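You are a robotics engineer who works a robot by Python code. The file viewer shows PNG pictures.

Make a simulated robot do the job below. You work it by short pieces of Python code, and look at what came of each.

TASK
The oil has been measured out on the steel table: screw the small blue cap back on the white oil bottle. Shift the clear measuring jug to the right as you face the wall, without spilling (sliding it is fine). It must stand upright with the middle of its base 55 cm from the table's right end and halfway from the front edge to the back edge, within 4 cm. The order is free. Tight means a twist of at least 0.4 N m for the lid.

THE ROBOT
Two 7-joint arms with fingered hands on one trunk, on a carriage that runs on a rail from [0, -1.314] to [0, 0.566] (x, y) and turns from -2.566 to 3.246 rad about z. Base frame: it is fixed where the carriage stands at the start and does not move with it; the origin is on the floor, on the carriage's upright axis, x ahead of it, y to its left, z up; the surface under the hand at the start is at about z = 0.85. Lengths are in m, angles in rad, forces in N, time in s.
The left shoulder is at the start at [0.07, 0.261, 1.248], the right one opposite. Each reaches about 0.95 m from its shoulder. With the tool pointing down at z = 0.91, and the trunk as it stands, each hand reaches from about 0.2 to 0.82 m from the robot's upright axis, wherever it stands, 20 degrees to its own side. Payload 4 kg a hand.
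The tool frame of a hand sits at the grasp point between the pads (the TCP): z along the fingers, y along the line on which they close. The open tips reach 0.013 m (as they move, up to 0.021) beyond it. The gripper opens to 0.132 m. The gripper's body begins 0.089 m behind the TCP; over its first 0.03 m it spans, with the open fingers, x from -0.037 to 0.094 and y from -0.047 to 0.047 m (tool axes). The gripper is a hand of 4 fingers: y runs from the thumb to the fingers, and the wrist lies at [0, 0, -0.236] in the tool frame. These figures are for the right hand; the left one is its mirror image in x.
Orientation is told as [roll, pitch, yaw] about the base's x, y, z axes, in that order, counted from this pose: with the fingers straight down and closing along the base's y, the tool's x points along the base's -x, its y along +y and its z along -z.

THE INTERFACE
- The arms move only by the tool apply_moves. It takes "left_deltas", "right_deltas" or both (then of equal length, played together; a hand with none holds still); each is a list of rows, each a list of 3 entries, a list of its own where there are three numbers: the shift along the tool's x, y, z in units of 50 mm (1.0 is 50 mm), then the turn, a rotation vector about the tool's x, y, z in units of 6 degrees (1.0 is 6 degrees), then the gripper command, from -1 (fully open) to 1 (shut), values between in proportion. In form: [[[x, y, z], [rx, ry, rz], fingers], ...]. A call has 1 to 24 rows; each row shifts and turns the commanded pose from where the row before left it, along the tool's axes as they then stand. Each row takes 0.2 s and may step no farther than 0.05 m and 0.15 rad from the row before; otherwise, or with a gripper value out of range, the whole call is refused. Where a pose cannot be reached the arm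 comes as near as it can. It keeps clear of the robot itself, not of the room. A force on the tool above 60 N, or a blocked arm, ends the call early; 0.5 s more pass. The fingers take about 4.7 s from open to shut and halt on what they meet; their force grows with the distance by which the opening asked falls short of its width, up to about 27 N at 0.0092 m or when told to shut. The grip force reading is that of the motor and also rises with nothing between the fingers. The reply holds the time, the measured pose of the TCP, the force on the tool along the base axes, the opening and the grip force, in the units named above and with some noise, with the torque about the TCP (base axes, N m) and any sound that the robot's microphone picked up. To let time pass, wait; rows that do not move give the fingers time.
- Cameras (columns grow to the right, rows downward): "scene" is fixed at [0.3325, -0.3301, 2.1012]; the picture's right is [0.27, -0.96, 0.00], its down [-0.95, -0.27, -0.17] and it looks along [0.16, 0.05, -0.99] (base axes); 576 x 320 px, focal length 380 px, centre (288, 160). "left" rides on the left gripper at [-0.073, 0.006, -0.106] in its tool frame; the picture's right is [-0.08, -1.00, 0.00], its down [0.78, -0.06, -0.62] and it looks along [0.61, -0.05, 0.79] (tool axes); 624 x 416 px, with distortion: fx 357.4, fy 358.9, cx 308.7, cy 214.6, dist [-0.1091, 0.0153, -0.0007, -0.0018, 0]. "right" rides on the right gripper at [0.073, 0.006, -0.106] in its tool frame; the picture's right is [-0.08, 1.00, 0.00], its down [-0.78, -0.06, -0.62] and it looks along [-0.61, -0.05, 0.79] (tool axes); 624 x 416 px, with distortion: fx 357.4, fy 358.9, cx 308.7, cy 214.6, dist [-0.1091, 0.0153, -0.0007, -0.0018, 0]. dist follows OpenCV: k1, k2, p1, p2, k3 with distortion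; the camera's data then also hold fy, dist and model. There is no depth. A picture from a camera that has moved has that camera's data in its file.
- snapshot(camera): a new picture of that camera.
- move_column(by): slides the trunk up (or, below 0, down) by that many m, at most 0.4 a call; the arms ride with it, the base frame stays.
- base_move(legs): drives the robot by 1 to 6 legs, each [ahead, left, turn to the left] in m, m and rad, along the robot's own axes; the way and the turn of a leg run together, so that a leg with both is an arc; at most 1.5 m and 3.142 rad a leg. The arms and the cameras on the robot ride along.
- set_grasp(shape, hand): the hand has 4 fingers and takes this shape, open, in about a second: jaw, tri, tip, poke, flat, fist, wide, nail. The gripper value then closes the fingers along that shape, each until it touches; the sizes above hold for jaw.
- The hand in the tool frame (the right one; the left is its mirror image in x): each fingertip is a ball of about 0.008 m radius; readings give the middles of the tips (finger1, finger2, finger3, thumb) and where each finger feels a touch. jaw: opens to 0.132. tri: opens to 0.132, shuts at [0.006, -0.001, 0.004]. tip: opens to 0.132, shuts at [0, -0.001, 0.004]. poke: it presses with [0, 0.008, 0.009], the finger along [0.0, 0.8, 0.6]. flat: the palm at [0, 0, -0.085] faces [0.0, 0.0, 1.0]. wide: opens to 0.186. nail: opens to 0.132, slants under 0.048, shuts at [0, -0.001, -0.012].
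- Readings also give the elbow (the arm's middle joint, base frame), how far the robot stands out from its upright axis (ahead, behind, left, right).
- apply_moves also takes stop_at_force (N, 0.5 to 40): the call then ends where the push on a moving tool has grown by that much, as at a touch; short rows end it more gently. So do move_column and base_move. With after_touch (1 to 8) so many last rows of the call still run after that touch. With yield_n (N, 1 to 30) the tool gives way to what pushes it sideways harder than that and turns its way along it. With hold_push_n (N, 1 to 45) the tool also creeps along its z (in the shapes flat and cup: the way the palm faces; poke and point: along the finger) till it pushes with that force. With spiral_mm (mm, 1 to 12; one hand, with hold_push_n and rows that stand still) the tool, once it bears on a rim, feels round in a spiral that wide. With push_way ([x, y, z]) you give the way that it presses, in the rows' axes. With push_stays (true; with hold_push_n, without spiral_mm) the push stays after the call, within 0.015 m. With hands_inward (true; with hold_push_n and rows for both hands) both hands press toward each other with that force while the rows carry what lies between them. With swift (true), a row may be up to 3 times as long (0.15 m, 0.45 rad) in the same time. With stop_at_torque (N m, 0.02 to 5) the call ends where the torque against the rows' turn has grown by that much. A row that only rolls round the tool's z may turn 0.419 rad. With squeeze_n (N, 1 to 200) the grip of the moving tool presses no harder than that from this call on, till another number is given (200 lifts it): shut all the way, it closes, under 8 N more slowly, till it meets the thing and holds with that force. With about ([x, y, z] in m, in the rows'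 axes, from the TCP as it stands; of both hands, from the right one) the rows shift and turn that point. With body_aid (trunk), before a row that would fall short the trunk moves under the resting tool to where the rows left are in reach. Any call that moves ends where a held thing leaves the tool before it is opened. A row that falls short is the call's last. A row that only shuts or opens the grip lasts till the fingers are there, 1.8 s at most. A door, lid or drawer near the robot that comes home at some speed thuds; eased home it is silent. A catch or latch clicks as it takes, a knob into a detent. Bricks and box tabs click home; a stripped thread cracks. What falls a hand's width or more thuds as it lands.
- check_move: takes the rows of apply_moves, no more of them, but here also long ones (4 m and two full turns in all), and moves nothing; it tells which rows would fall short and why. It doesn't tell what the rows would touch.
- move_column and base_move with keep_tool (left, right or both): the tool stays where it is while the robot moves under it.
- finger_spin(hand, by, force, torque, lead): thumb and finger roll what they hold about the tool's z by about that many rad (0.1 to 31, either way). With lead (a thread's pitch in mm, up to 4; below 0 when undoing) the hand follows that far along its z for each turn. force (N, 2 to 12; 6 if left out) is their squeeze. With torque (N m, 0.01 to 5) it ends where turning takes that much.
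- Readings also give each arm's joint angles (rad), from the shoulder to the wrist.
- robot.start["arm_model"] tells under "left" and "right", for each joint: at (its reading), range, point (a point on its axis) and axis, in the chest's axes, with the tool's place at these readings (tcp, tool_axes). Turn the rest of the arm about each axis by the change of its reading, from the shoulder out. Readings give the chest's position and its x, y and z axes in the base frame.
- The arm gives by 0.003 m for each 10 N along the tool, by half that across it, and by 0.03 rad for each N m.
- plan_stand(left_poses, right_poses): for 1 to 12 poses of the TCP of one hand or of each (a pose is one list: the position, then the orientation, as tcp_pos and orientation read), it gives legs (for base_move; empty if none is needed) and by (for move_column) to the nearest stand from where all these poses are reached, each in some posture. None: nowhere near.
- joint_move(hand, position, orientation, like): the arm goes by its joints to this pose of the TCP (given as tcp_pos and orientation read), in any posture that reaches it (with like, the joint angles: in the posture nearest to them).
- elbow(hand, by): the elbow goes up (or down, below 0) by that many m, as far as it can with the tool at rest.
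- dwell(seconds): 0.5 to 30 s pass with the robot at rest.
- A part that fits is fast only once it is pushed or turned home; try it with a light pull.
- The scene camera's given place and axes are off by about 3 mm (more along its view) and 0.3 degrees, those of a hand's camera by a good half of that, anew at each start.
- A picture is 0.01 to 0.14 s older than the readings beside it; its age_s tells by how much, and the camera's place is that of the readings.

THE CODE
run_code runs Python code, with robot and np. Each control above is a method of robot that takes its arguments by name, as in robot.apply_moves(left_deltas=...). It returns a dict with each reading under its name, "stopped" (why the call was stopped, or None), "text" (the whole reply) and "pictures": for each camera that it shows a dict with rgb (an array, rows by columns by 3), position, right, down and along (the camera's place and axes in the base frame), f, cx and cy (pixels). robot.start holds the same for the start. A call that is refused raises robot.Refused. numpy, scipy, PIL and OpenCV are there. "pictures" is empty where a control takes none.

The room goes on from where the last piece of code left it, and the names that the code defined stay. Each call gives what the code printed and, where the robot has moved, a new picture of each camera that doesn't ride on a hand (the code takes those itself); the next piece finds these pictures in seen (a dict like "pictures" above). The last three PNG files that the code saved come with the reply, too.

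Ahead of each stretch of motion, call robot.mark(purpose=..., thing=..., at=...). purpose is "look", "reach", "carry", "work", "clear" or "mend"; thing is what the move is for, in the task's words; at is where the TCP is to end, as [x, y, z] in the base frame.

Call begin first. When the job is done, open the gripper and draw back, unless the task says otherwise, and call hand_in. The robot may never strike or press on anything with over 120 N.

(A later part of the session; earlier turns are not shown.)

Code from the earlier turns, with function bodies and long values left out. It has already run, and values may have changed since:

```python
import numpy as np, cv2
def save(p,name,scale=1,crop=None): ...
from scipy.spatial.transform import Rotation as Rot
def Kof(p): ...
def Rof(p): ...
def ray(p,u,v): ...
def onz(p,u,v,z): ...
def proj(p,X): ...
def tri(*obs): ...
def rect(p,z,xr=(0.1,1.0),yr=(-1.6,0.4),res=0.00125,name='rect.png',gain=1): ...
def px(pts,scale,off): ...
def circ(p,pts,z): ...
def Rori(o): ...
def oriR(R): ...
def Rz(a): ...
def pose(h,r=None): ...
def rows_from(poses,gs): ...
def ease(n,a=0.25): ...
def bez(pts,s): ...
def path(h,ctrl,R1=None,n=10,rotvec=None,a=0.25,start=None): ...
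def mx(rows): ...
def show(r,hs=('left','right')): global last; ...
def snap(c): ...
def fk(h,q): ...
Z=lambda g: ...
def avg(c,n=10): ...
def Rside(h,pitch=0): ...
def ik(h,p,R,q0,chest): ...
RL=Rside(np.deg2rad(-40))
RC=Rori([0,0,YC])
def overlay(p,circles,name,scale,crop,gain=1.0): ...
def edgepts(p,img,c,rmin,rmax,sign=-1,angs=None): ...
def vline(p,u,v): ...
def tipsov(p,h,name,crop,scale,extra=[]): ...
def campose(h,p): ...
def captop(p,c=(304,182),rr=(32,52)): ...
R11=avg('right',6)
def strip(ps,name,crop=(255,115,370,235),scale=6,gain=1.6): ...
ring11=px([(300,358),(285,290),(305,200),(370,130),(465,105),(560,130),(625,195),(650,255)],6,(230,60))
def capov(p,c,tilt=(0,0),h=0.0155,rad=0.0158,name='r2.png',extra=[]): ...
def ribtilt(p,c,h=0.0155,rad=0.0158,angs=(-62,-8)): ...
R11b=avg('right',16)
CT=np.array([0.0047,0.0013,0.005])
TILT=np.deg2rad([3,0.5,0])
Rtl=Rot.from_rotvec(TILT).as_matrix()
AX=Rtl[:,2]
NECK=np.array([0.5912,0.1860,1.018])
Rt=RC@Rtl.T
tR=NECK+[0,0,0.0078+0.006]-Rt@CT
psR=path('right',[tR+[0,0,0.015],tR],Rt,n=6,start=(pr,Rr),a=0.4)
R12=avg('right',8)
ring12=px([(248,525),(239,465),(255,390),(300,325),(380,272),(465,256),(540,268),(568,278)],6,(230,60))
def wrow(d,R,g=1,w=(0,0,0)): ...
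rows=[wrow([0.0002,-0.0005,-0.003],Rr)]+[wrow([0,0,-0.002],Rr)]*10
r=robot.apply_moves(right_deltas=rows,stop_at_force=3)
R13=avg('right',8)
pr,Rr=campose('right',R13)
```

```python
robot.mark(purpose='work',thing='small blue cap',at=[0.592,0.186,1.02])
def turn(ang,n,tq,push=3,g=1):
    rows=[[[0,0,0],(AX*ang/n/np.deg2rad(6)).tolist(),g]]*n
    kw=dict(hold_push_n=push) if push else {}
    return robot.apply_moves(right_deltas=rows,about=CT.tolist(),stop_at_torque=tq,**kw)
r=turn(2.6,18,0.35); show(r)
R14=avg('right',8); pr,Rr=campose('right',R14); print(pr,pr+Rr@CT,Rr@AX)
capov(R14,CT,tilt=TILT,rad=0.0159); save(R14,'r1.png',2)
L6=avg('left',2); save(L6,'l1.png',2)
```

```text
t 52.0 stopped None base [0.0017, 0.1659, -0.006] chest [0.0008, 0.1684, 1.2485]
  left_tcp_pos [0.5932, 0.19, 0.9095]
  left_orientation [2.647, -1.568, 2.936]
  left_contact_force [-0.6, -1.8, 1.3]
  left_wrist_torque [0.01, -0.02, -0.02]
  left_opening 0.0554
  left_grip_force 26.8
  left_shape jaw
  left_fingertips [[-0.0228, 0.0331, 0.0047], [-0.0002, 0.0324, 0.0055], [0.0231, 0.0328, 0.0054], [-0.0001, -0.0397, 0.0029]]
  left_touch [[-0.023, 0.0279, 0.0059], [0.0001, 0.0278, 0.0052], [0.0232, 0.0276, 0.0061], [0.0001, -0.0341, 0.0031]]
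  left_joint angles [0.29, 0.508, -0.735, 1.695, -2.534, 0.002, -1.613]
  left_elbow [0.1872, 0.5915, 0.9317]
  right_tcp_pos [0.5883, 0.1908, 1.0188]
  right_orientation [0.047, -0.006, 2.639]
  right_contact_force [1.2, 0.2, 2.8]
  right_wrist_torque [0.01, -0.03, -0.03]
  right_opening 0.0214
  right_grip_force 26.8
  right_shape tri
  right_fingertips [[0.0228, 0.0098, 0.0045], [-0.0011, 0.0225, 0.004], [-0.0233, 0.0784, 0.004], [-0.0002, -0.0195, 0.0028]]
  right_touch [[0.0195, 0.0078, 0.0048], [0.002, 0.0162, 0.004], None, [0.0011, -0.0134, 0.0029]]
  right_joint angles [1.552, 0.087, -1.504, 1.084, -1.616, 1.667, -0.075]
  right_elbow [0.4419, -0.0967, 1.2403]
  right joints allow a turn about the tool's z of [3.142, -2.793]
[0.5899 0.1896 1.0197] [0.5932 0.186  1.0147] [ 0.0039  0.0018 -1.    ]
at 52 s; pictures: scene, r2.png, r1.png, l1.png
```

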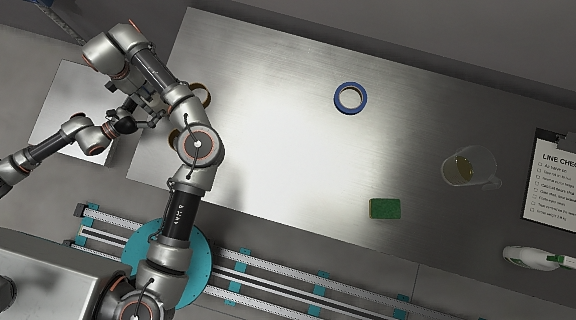

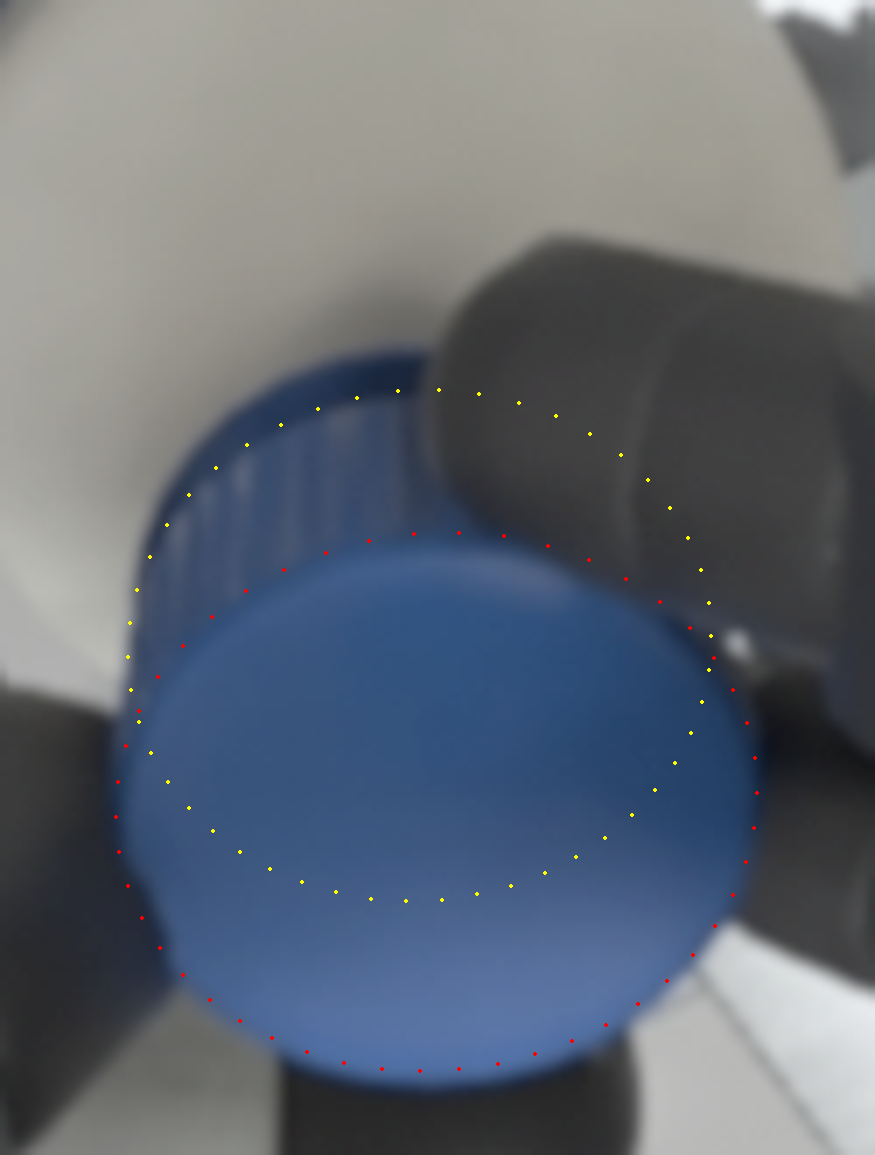

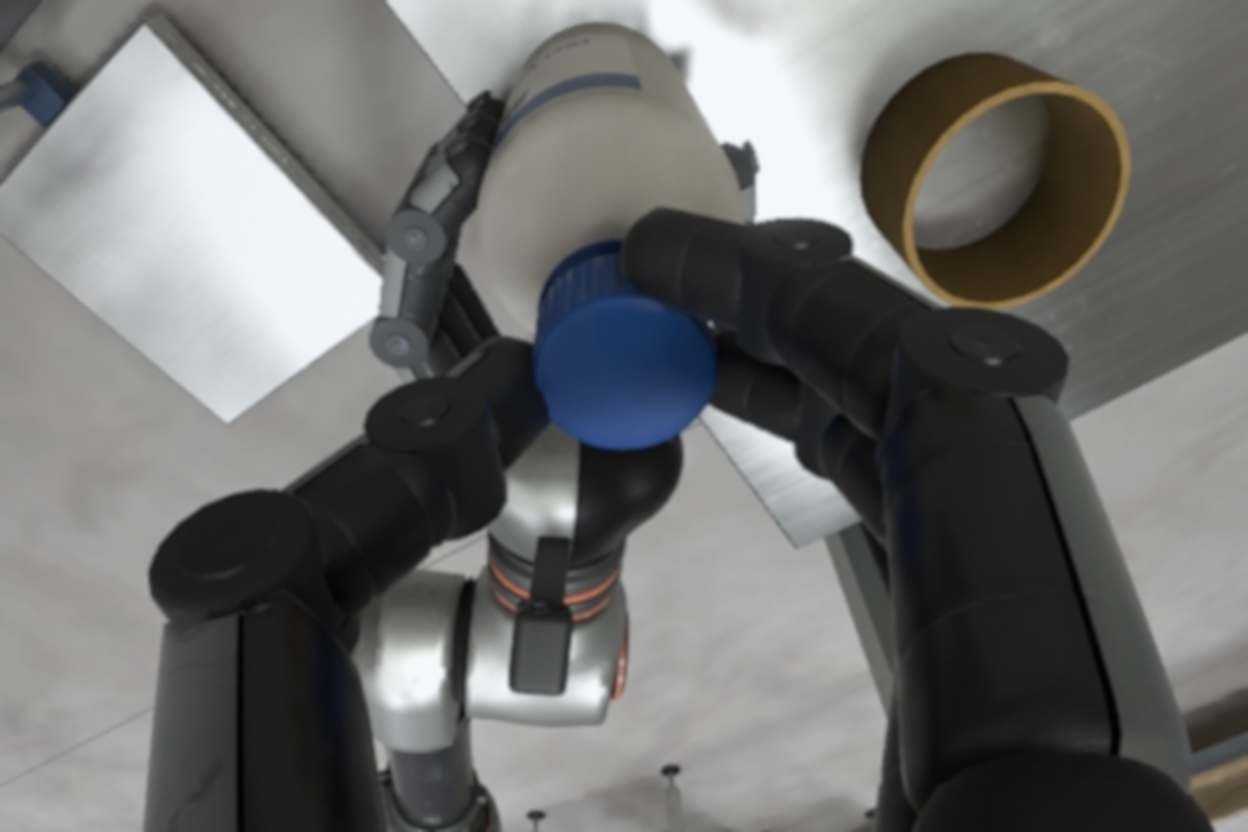

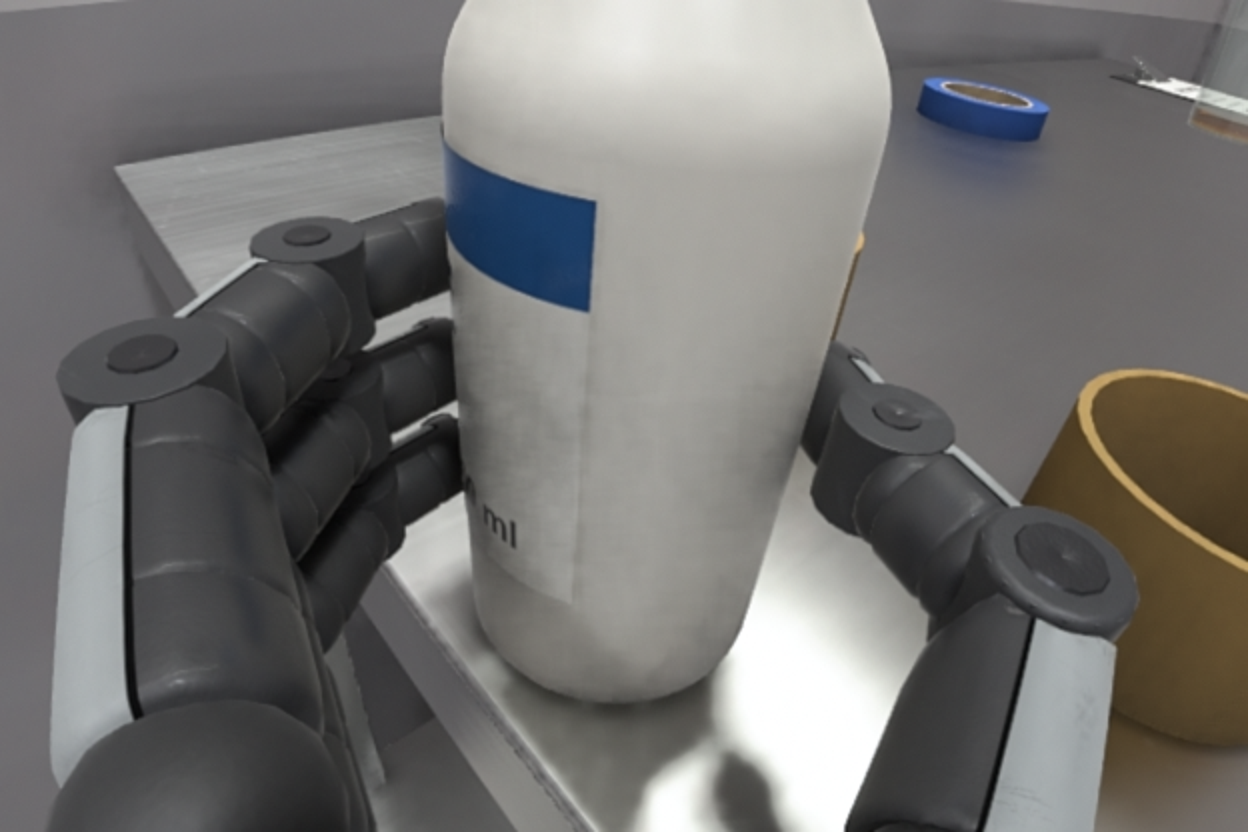

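```python
r=turn(2.95,24,0.35); show(r)
R15=avg('right',8); pr,Rr=campose('right',R15); print(pr,pr+Rr@CT,Rr@AX)
capov(R15,CT,tilt=TILT,rad=0.0159)
L7=avg('left',2); save(L7,'l1.png',2)
```

```text
t 56.1 stopped stopped in row 18 (right hand): the torque grew by the amount asked; the commanded pose is now the measured one base [0.0017, 0.1659, -0.006] chest [0.0011, 0.1687, 1.2484]
  left_tcp_pos [0.5929, 0.19, 0.9096]
  left_orientation [-2.602, -1.567, 1.887]
  left_contact_force [-0.1, 0.5, -0.3]
  left_wrist_torque [-0.01, 0.05, -0.27]
  left_opening 0.0552
  left_grip_force 27.3
  left_shape jaw
  left_fingertips [[-0.0228, 0.0331, 0.0047], [-0.0002, 0.0324, 0.0055], [0.0231, 0.0328, 0.0054], [-0.0001, -0.0397, 0.0029]]
  left_touch [[-0.023, 0.0283, 0.0056], [0.0002, 0.0289, 0.0064], [0.0232, 0.0277, 0.0063], [0.0002, -0.0341, 0.0037]]
  left_joint angles [0.318, 0.529, -0.768, 1.689, -2.522, -0.014, -1.593]
  left_elbow [0.1921, 0.5994, 0.9375]
  right_tcp_pos [0.596, 0.1874, 1.0198]
  right_orientation [0.05, -0.003, 0.572]
  right_contact_force [-1.2, -0.3, 0.9]
  right_wrist_torque [-0.04, -0.01, 0.29]
  right_opening 0.0219
  right_grip_force 27.0
  right_shape tri
  right_fingertips [[0.0237, 0.008, 0.004], [-0.0011, 0.0225, 0.004], [-0.0233, 0.0784, 0.004], [-0.0003, -0.0194, 0.0022]]
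  right_touch [[0.0183, 0.0065, 0.0051], [0.001, 0.0172, 0.0032], None, [0.0021, -0.0139, 0.0034]]
  right_joint angles [1.522, 0.136, -1.463, 1.11, -1.613, 1.618, 1.967]
  right_elbow [0.4416, -0.1155, 1.2348]
  right joints allow a turn about the tool's z of [1.047, -4.887]
  stopped in row 18 (right hand) the torque grew by the amount asked; the commanded pose is now the measured one
[0.5956 0.1874 1.0193] [0.5909 0.1861 1.0144] [-0.0066 -0.0038 -1.    ]
at 56 s; pictures: scene, r2.png, l1.png
```

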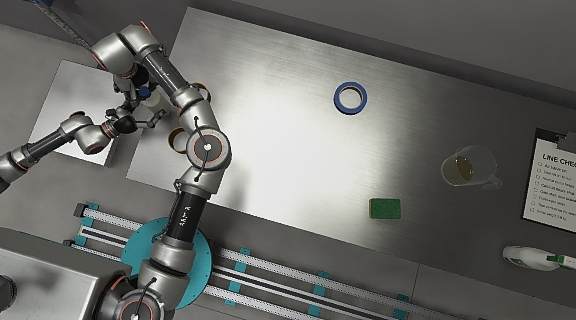

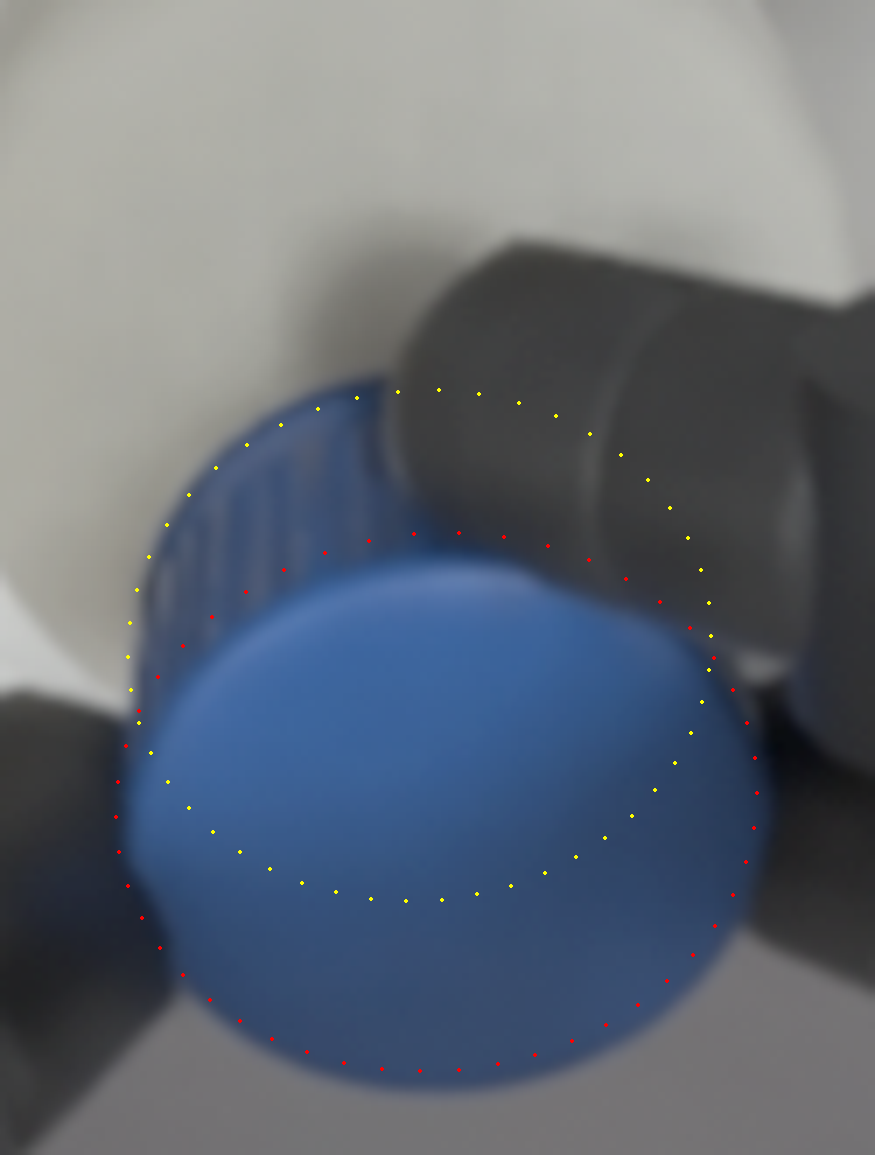

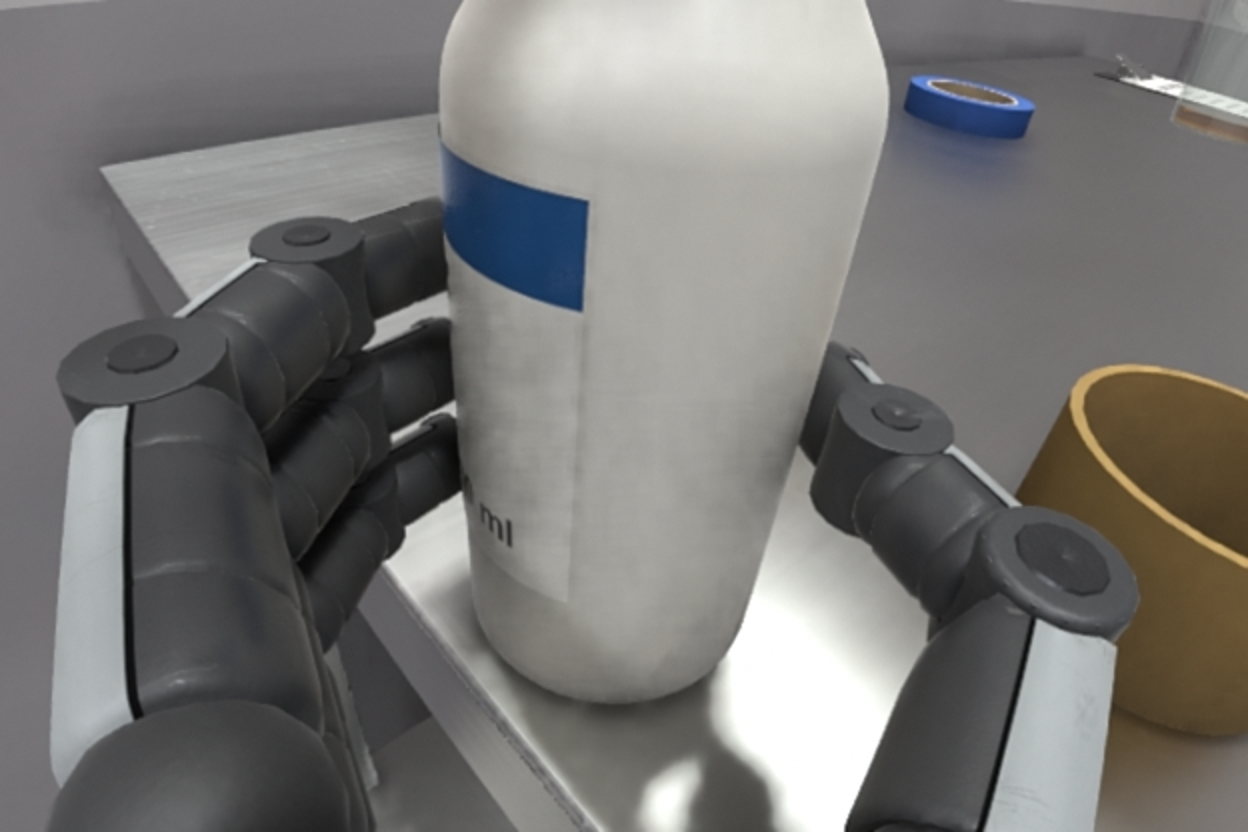

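```python
r=turn(0.36,12,0.27); show(r)
R16=avg('right',8); pr,Rr=campose('right',R16); print(pr,pr+Rr@CT,Rr@AX)
capov(R16,CT,tilt=TILT,rad=0.0159)
L8=avg('left',2); save(L8,'l1.png',2)
```

```text
t 60.1 stopped None base [0.0017, 0.1659, -0.006] chest [0.0008, 0.1684, 1.2484]
  left_tcp_pos [0.5931, 0.1901, 0.9097]
  left_orientation [-2.025, -1.565, 1.309]
  left_contact_force [2.5, 0.9, -0.5]
  left_wrist_torque [-0.06, 0.13, -0.39]
  left_opening 0.0552
  left_grip_force 26.9
  left_shape jaw
  left_fingertips [[-0.0226, 0.0345, 0.0051], [0.0009, 0.0337, 0.005], [0.0231, 0.0328, 0.0054], [-0.0001, -0.0397, 0.0029]]
  left_touch [[-0.0241, 0.028, 0.0059], [-0.0004, 0.0275, 0.006], [0.0232, 0.0285, 0.006], [0.0, -0.0325, 0.003]]
  left_joint angles [0.321, 0.532, -0.773, 1.688, -2.519, -0.016, -1.588]
  left_elbow [0.1957, 0.5997, 0.9376]
  right_tcp_pos [0.5962, 0.1857, 1.0179]
  right_orientation [0.049, -0.008, 0.218]
  right_contact_force [-2.3, -1.4, 2.1]
  right_wrist_torque [-0.01, 0.02, 0.36]
  right_opening 0.0215
  right_grip_force 26.7
  right_shape tri
  right_fingertips [[0.023, 0.0038, 0.0035], [-0.0002, 0.0228, 0.0048], [-0.0233, 0.0784, 0.004], [0.0002, -0.019, 0.0012]]
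  right_touch [[0.0178, 0.0049, 0.0013], [0.0016, 0.0186, 0.004], None, [0.0017, -0.0118, 0.0036]]
  right_joint angles [1.52, 0.152, -1.463, 1.141, -1.63, 1.604, 2.337]
  right_elbow [0.4415, -0.1176, 1.2275]
  right joints allow a turn about the tool's z of [0.698, -5.236]
[0.5972 0.184  1.0163] [0.5923 0.1845 1.0113] [-0.0001 -0.0045 -1.    ]
at 60 s; pictures: scene, r2.png, l1.png
```

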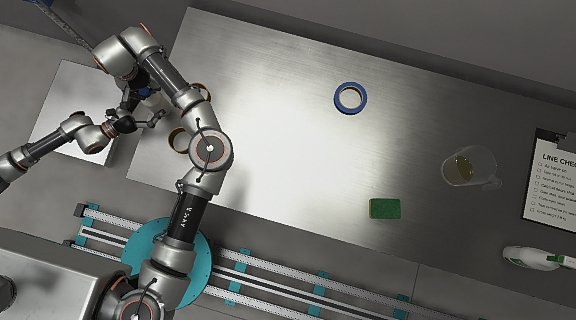

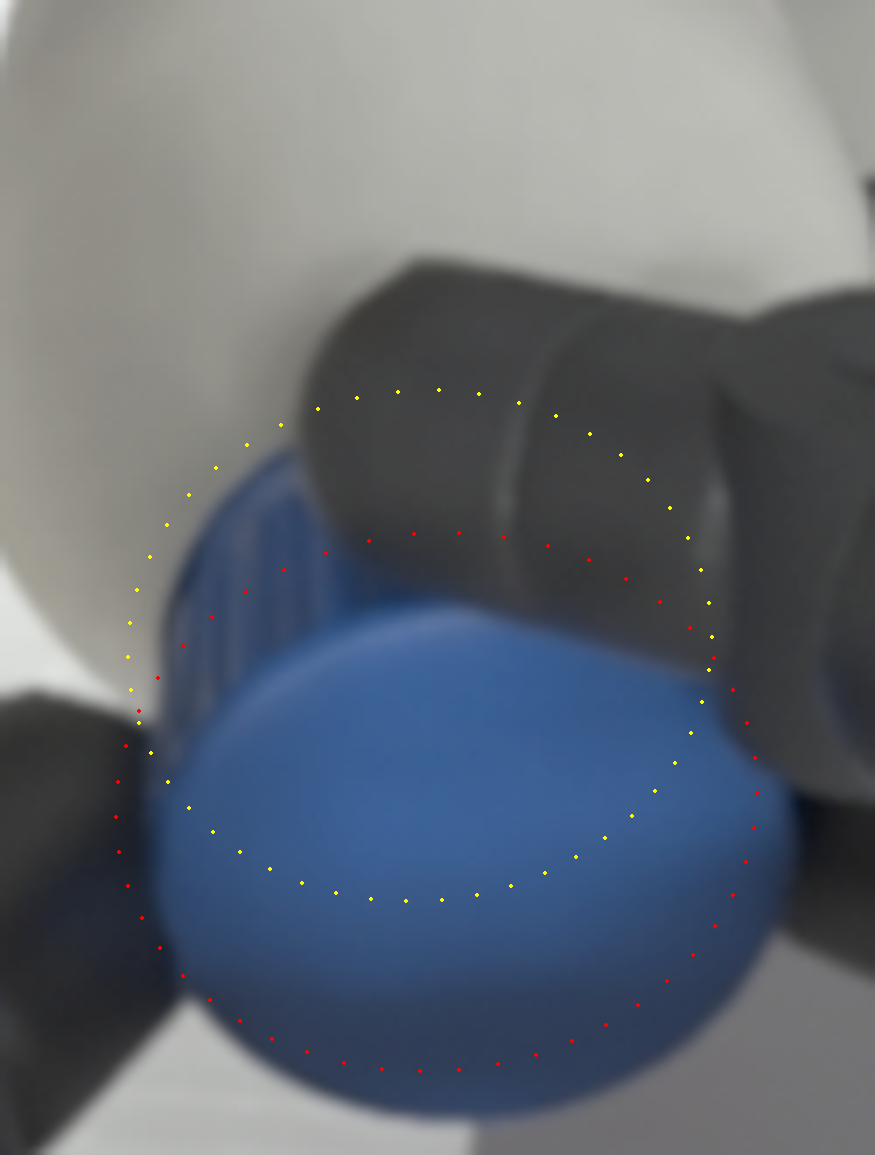

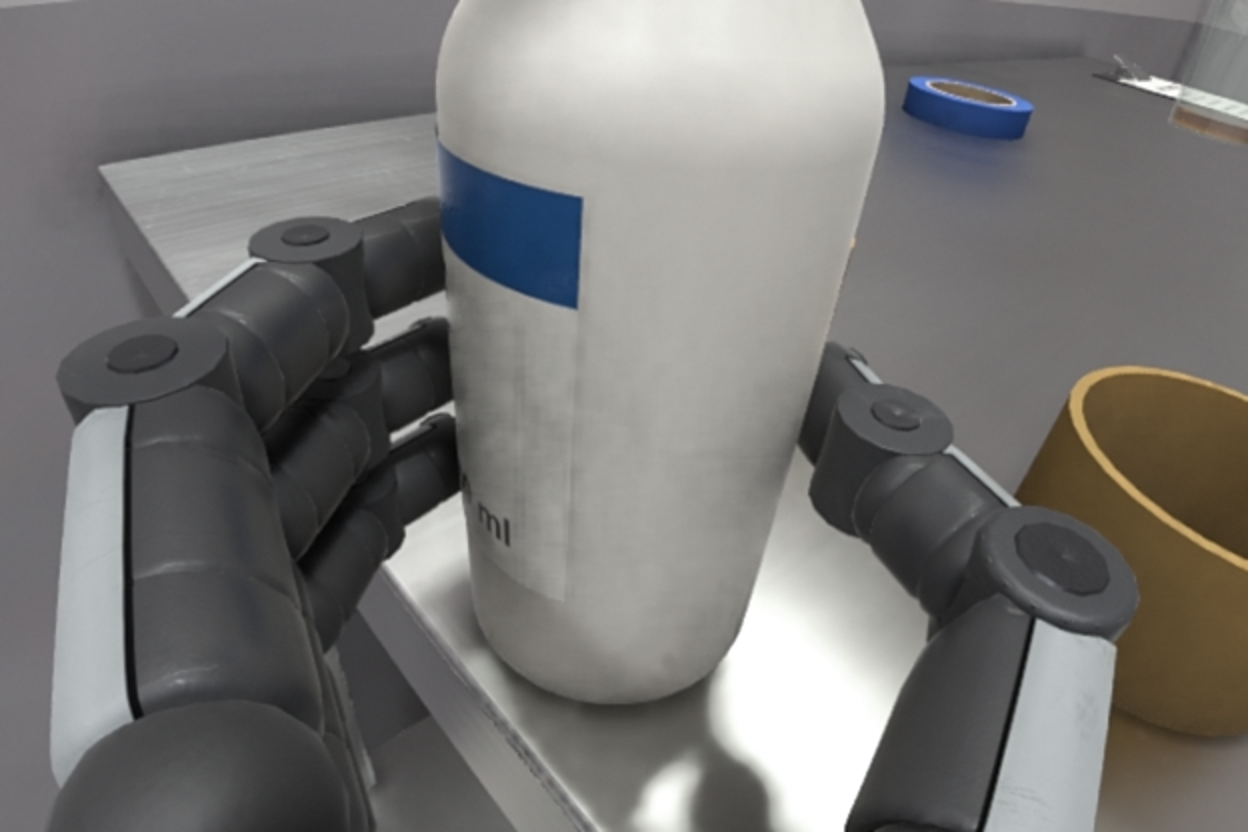

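```python
CT=np.array([0.0022,0.003,0.004])
r=turn(0.45,5,0.12,push=None); show(r)
R17=avg('right',8); pr,Rr=campose('right',R17); print(pr,pr+Rr@CT,Rr@AX)
strip([R16,R17],'r1.png',crop=(255,100,380,240))
```

```text
t 61.3 stopped stopped in row 4 (right hand): the torque grew by the amount asked; the commanded pose is now the measured one base [0.0017, 0.1659, -0.006] chest [0.0009, 0.1685, 1.2484]
  left_tcp_pos [0.5929, 0.1905, 0.9098]
  left_orientation [-1.821, -1.561, 1.094]
  left_contact_force [1.1, 1.6, -0.2]
  left_wrist_torque [-0.13, 0.08, -0.32]
  left_opening 0.0551
  left_grip_force 27.0
  left_shape jaw
  left_fingertips [[-0.0226, 0.0345, 0.0051], [0.0009, 0.0337, 0.005], [0.0231, 0.0328, 0.0054], [-0.0001, -0.0397, 0.0029]]
  left_touch [[-0.0229, 0.0277, 0.0058], [0.0003, 0.0278, 0.0062], [0.0237, 0.0281, 0.0058], [-0.0003, -0.0331, 0.0034]]
  left_joint angles [0.337, 0.545, -0.792, 1.684, -2.512, -0.026, -1.574]
  left_elbow [0.1997, 0.6002, 0.9436]
  right_tcp_pos [0.5957, 0.1849, 1.0188]
  right_orientation [0.047, -0.012, 0.022]
  right_contact_force [-1.3, -1.8, 0.6]
  right_wrist_torque [-0.02, -0.02, 0.31]
  right_opening 0.0212
  right_grip_force 26.8
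  right_shape tri
  right_fingertips [[0.0225, 0.0029, 0.0033], [-0.0007, 0.0244, 0.0045], [-0.0233, 0.0784, 0.004], [-0.0003, -0.0176, 0.0016]]
  right_touch [[0.0176, 0.0057, 0.0006], [0.0011, 0.019, 0.004], None, [0.0008, -0.0117, 0.0032]]
  right_joint angles [1.52, 0.157, -1.463, 1.161, -1.641, 1.599, 2.546]
  right_elbow [0.4454, -0.1229, 1.2308]
  right joints allow a turn about the tool's z of [0.349, -5.411]
  stopped in row 4 (right hand) the torque grew by the amount asked; the commanded pose is now the measured one
[0.5958 0.1839 1.018 ] [0.5936 0.1871 1.0141] [ 0.0028 -0.0061 -1.    ]
at 61 s; pictures: scene, r1.png
```

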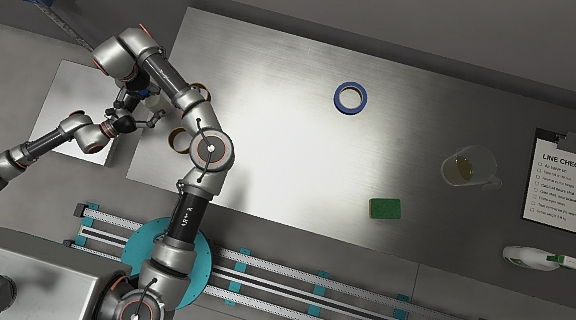

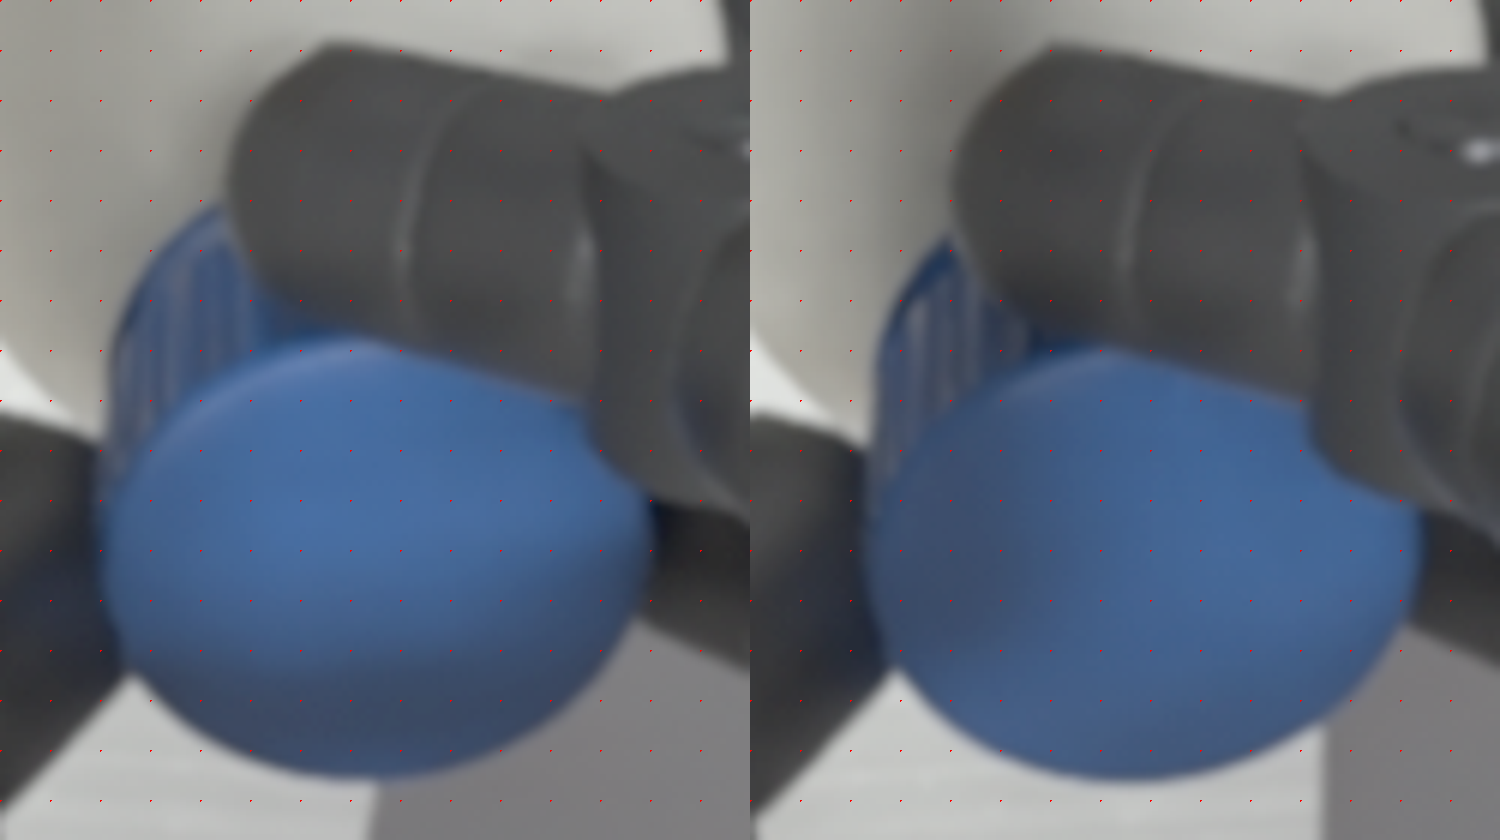

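```python
CT=np.array([0.0015,0.0036,0.004])
r=turn(0.33,3,0.22,push=None); show(r)
R18=avg('right',8); pr,Rr=campose('right',R18); print(pr,pr+Rr@CT,Rr@AX)
strip([R17,R18],'r1.png',crop=(255,100,380,240))
L9=avg('left',2); save(L9,'l1.png',2)
```

```text
t 62.6 stopped stopped in row 3 (right hand): the torque grew by the amount asked; the commanded pose is now the measured one base [0.0017, 0.1659, -0.006] chest [0.0011, 0.1685, 1.2484]
  left_tcp_pos [0.5923, 0.1902, 0.91]
  left_orientation [-1.662, -1.553, 0.916]
  left_contact_force [2.2, 1.9, -0.1]
  left_wrist_torque [-0.05, 0.06, -0.43]
  left_opening 0.0551
  left_grip_force 27.0
  left_shape jaw
  left_fingertips [[-0.0233, 0.0342, 0.005], [0.0009, 0.0337, 0.005], [0.0228, 0.0334, 0.0055], [0.0003, -0.0389, 0.003]]
  left_touch [[-0.0233, 0.027, 0.0061], [0.0001, 0.0279, 0.0055], [0.0231, 0.0283, 0.0054], [0.0008, -0.0333, 0.0033]]
  left_joint angles [0.367, 0.564, -0.829, 1.679, -2.499, -0.042, -1.55]
  left_elbow [0.2088, 0.6087, 0.9495]
  right_tcp_pos [0.5927, 0.1836, 1.0181]
  right_orientation [0.047, -0.011, -0.275]
  right_contact_force [-1.3, -1.1, -0.5]
  right_wrist_torque [-0.03, -0.01, 0.43]
  right_opening 0.0205
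  right_grip_force 27.2
  right_shape tri
  right_fingertips [[0.0227, 0.002, 0.002], [-0.0007, 0.0244, 0.0045], [-0.0233, 0.0784, 0.004], [-0.0003, -0.0176, 0.0016]]
  right_touch [[0.0157, 0.0031, 0.0023], [-0.0001, 0.0193, 0.0042], None, [0.0007, -0.0108, 0.0015]]
  right_joint angles [1.522, 0.161, -1.461, 1.182, -1.653, 1.6, 2.859]
  right_elbow [0.4415, -0.1218, 1.2313]
  right joints allow a turn about the tool's z of [0.175, -5.76]
  stopped in row 3 (right hand) the torque grew by the amount asked; the commanded pose is now the measured one
[0.5938 0.1824 1.0171] [0.5935 0.1864 1.0132] [-0.0011 -0.007  -1.    ]
at 63 s; pictures: scene, r1.png, l1.png
```

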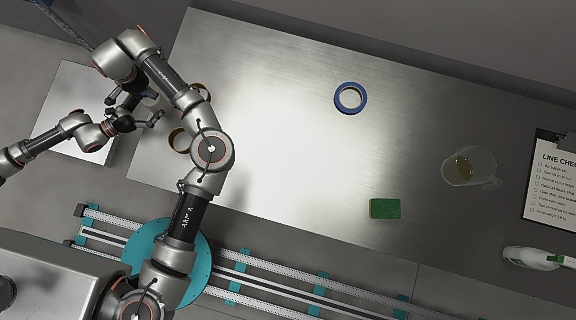

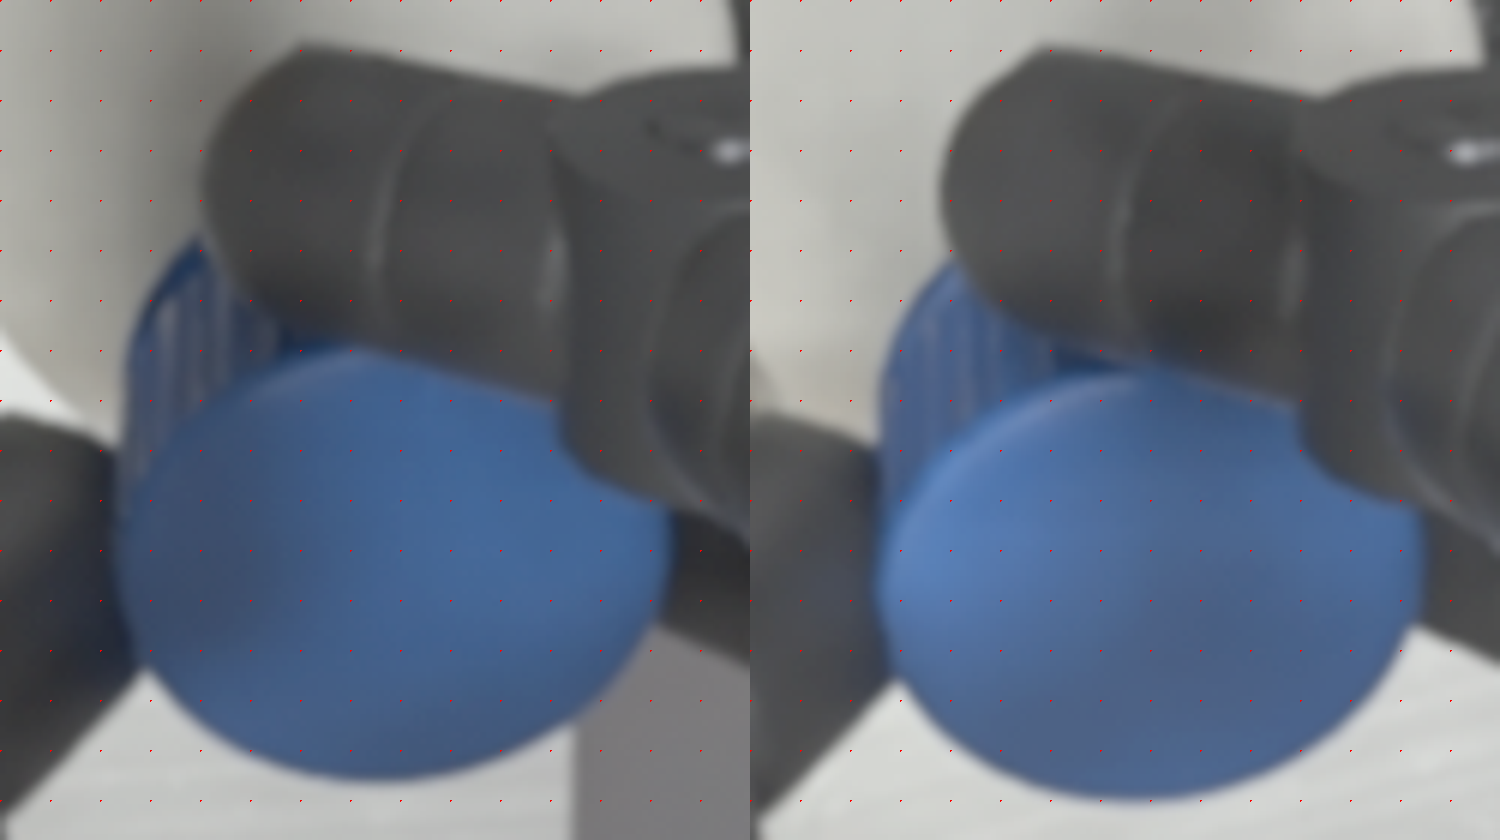

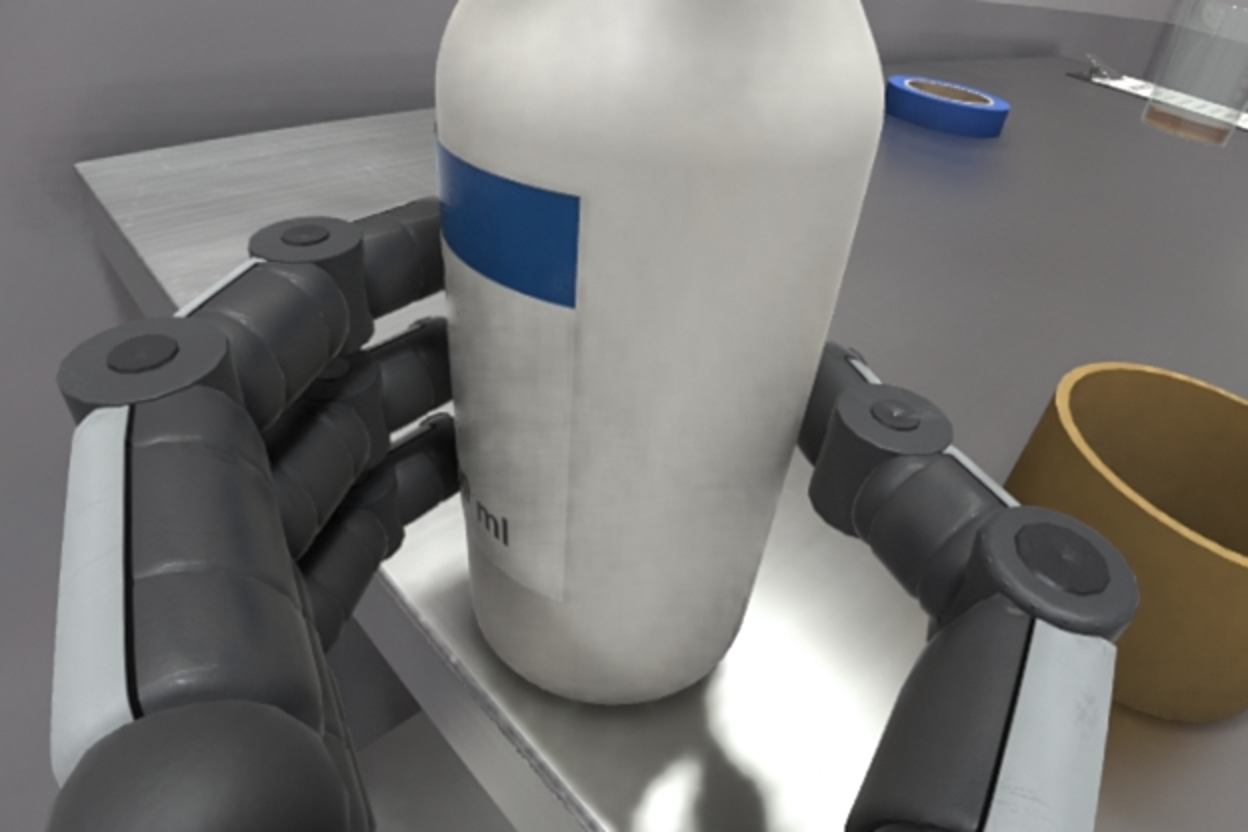

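```python
robot.mark(purpose='clear',thing='small blue cap',at=[0.52,0.0,1.11])
r=robot.apply_moves(right_deltas=[Z(-0.05)]); show(r)
R19=avg('right',4); save(R19,'r1.png',2)
```

```text
t 64.3 stopped None base [0.0017, 0.1659, -0.006] chest [0.0011, 0.1684, 1.2484]
  left_tcp_pos [0.5924, 0.19, 0.9098]
  left_orientation [-1.802, -1.558, 1.067]
  left_contact_force [0.4, -0.4, -0.5]
  left_mean force [0.88, 0.59, -0.03]
  left_wrist_torque [0.03, -0.04, -0.01]
  left_opening 0.0556
  left_grip_force 26.9
  left_shape jaw
  left_fingertips [[-0.0224, 0.0332, 0.0052], [0.0005, 0.0324, 0.0047], [0.0229, 0.0327, 0.0052], [-0.0001, -0.0406, 0.0029]]
  left_touch [[-0.0228, 0.0268, 0.0049], [0.0, 0.0268, 0.0049], [0.0222, 0.0274, 0.0046], [-0.0002, -0.0347, 0.0031]]
  left_joint angles [0.346, 0.55, -0.803, 1.682, -2.508, -0.031, -1.567]
  left_elbow [0.2053, 0.6046, 0.9481]
  right_tcp_pos [0.5931, 0.1836, 1.0181]
  right_orientation [0.043, -0.011, -0.288]
  right_contact_force [-0.7, 0.1, 0.4]
  right_mean force [-0.76, -0.61, 0.22]
  right_wrist_torque [-0.03, -0.03, 0.01]
  right_opening 0.0709
  right_grip_force 0.1
  right_shape tri
  right_fingertips [[0.023, 0.0425, 0.0052], [0.0003, 0.0448, 0.0048], [-0.0232, 0.1007, -0.0099], [0.0006, -0.0436, 0.004]]
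  right_joint angles [1.522, 0.161, -1.461, 1.18, -1.653, 1.6, 2.871]
  right_elbow [0.4437, -0.1207, 1.2328]
  right joints allow a turn about the tool's z of [0.175, -5.76]
at 64 s; pictures: scene, r1.png
```

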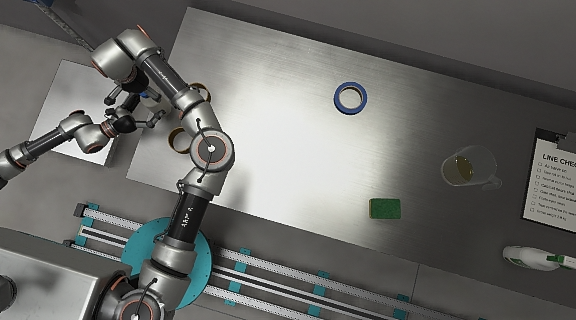

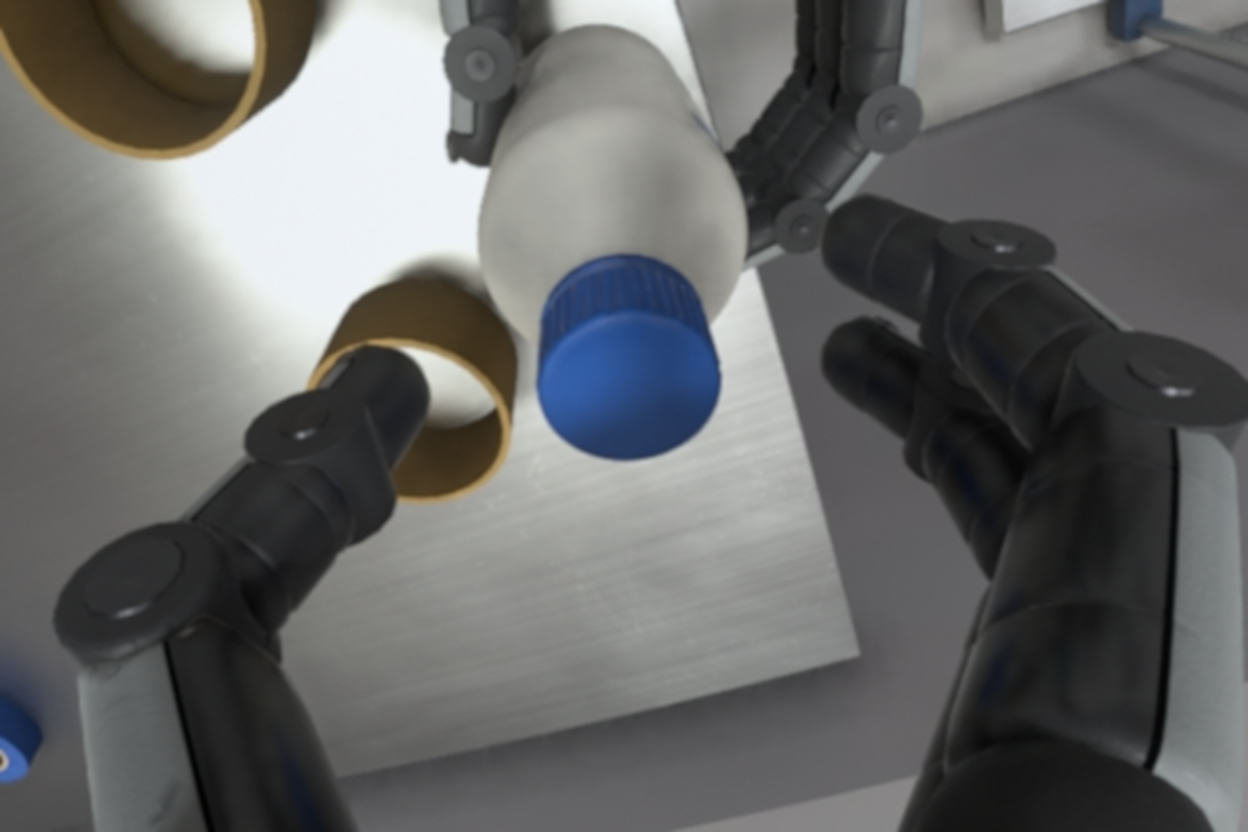

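```python
robot.mark(purpose='clear',thing='white oil bottle',at=[0.48,0.285,0.99])
pr,Rr=pose('right')
psR=path('right',[pr+[0,0,0.10],pr+[0,0,0.10],[0.49,-0.06,1.11]],Rori([0,0,0.1]),n=16,a=0.35)
rr=rows_from(psR,np.minimum(-0.05,np.maximum(-1,np.linspace(-0.1,-1.3,16))))
pl,Rl=pose('left')
psL=path('left',[pl-RL[:,2]*0.10,pl-RL[:,2]*0.15+[0,0,0.08]],None,n=10,a=0.4)
rl=[Z(g) for g in (0.05,-0.1,-0.25,-0.4,-0.5,-0.5)]+rows_from(psL,np.linspace(-0.55,-1,10))
print(mx(rr),mx(rl))
c=robot.check_move(left_deltas=rl,right_deltas=rr)['text'];print(c)
if c.startswith('every row'):
    r=robot.apply_moves(left_deltas=rl,right_deltas=rr); show(r)
    L10=avg('left',3); save(L10,'l1.png',2)
    S9=avg('scene',8); rect(S9,0.85,gain=1.5)
```

```text
(np.float64(0.04160059086648741), np.float64(0.0374225374304439)) (np.float64(0.028632677955678087), np.float64(0.0))
every row is in reach
left fingertips at the last pose, as now bent (base frame): [[0.503, 0.308, 1.013], [0.503, 0.308, 0.99], [0.502, 0.307, 0.967], [0.452, 0.254, 0.991]]
right fingertips at the last pose, as now bent (base frame): [[0.464, -0.019, 1.104], [0.486, -0.015, 1.104], [0.504, 0.043, 1.119], [0.496, -0.103, 1.105]]
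t 67.9 stopped None base [0.0017, 0.166, -0.006] chest [0.001, 0.1686, 1.2484]
  left_tcp_pos [0.4756, 0.2867, 0.9901]
  left_orientation [-1.678, -1.558, 0.944]
  left_contact_force [0.2, 0.0, -0.1]
  left_wrist_torque [-0.01, 0.0, -0.02]
  left_opening 0.1318
  left_grip_force 0.0
  left_shape jaw
  left_fingertips [[-0.0231, 0.0742, 0.0056], [-0.0004, 0.0744, 0.0046], [0.0235, 0.0749, 0.0056], [0.0, -0.0765, 0.0025]]
  left_joint angles [-0.061, 0.848, -0.45, 2.176, -2.377, 0.063, -1.618]
  left_elbow [0.0836, 0.7015, 0.9878]
  right_tcp_pos [0.4915, -0.0606, 1.1089]
  right_orientation [0.0, 0.001, 0.1]
  right_contact_force [-0.1, -0.4, 0.3]
  right_wrist_torque [0.01, 0.01, 0.03]
  right_opening 0.1321
  right_grip_force 0.1
  right_shape tri
  right_fingertips [[0.023, 0.0734, 0.0044], [0.0001, 0.0735, 0.0045], [-0.0231, 0.101, -0.0109], [-0.0003, -0.0749, 0.0041]]
  right_joint angles [1.66, 0.833, -1.414, 1.806, -1.457, 1.772, 2.461]
  right_elbow [0.3382, -0.3492, 1.2768]
  left joints allow a turn about the tool's z of [1.92, -6.283]
  right joints allow a turn about the tool's z of [0.524, -5.411]
at 68 s; pictures: scene, l1.png, rect.png
```

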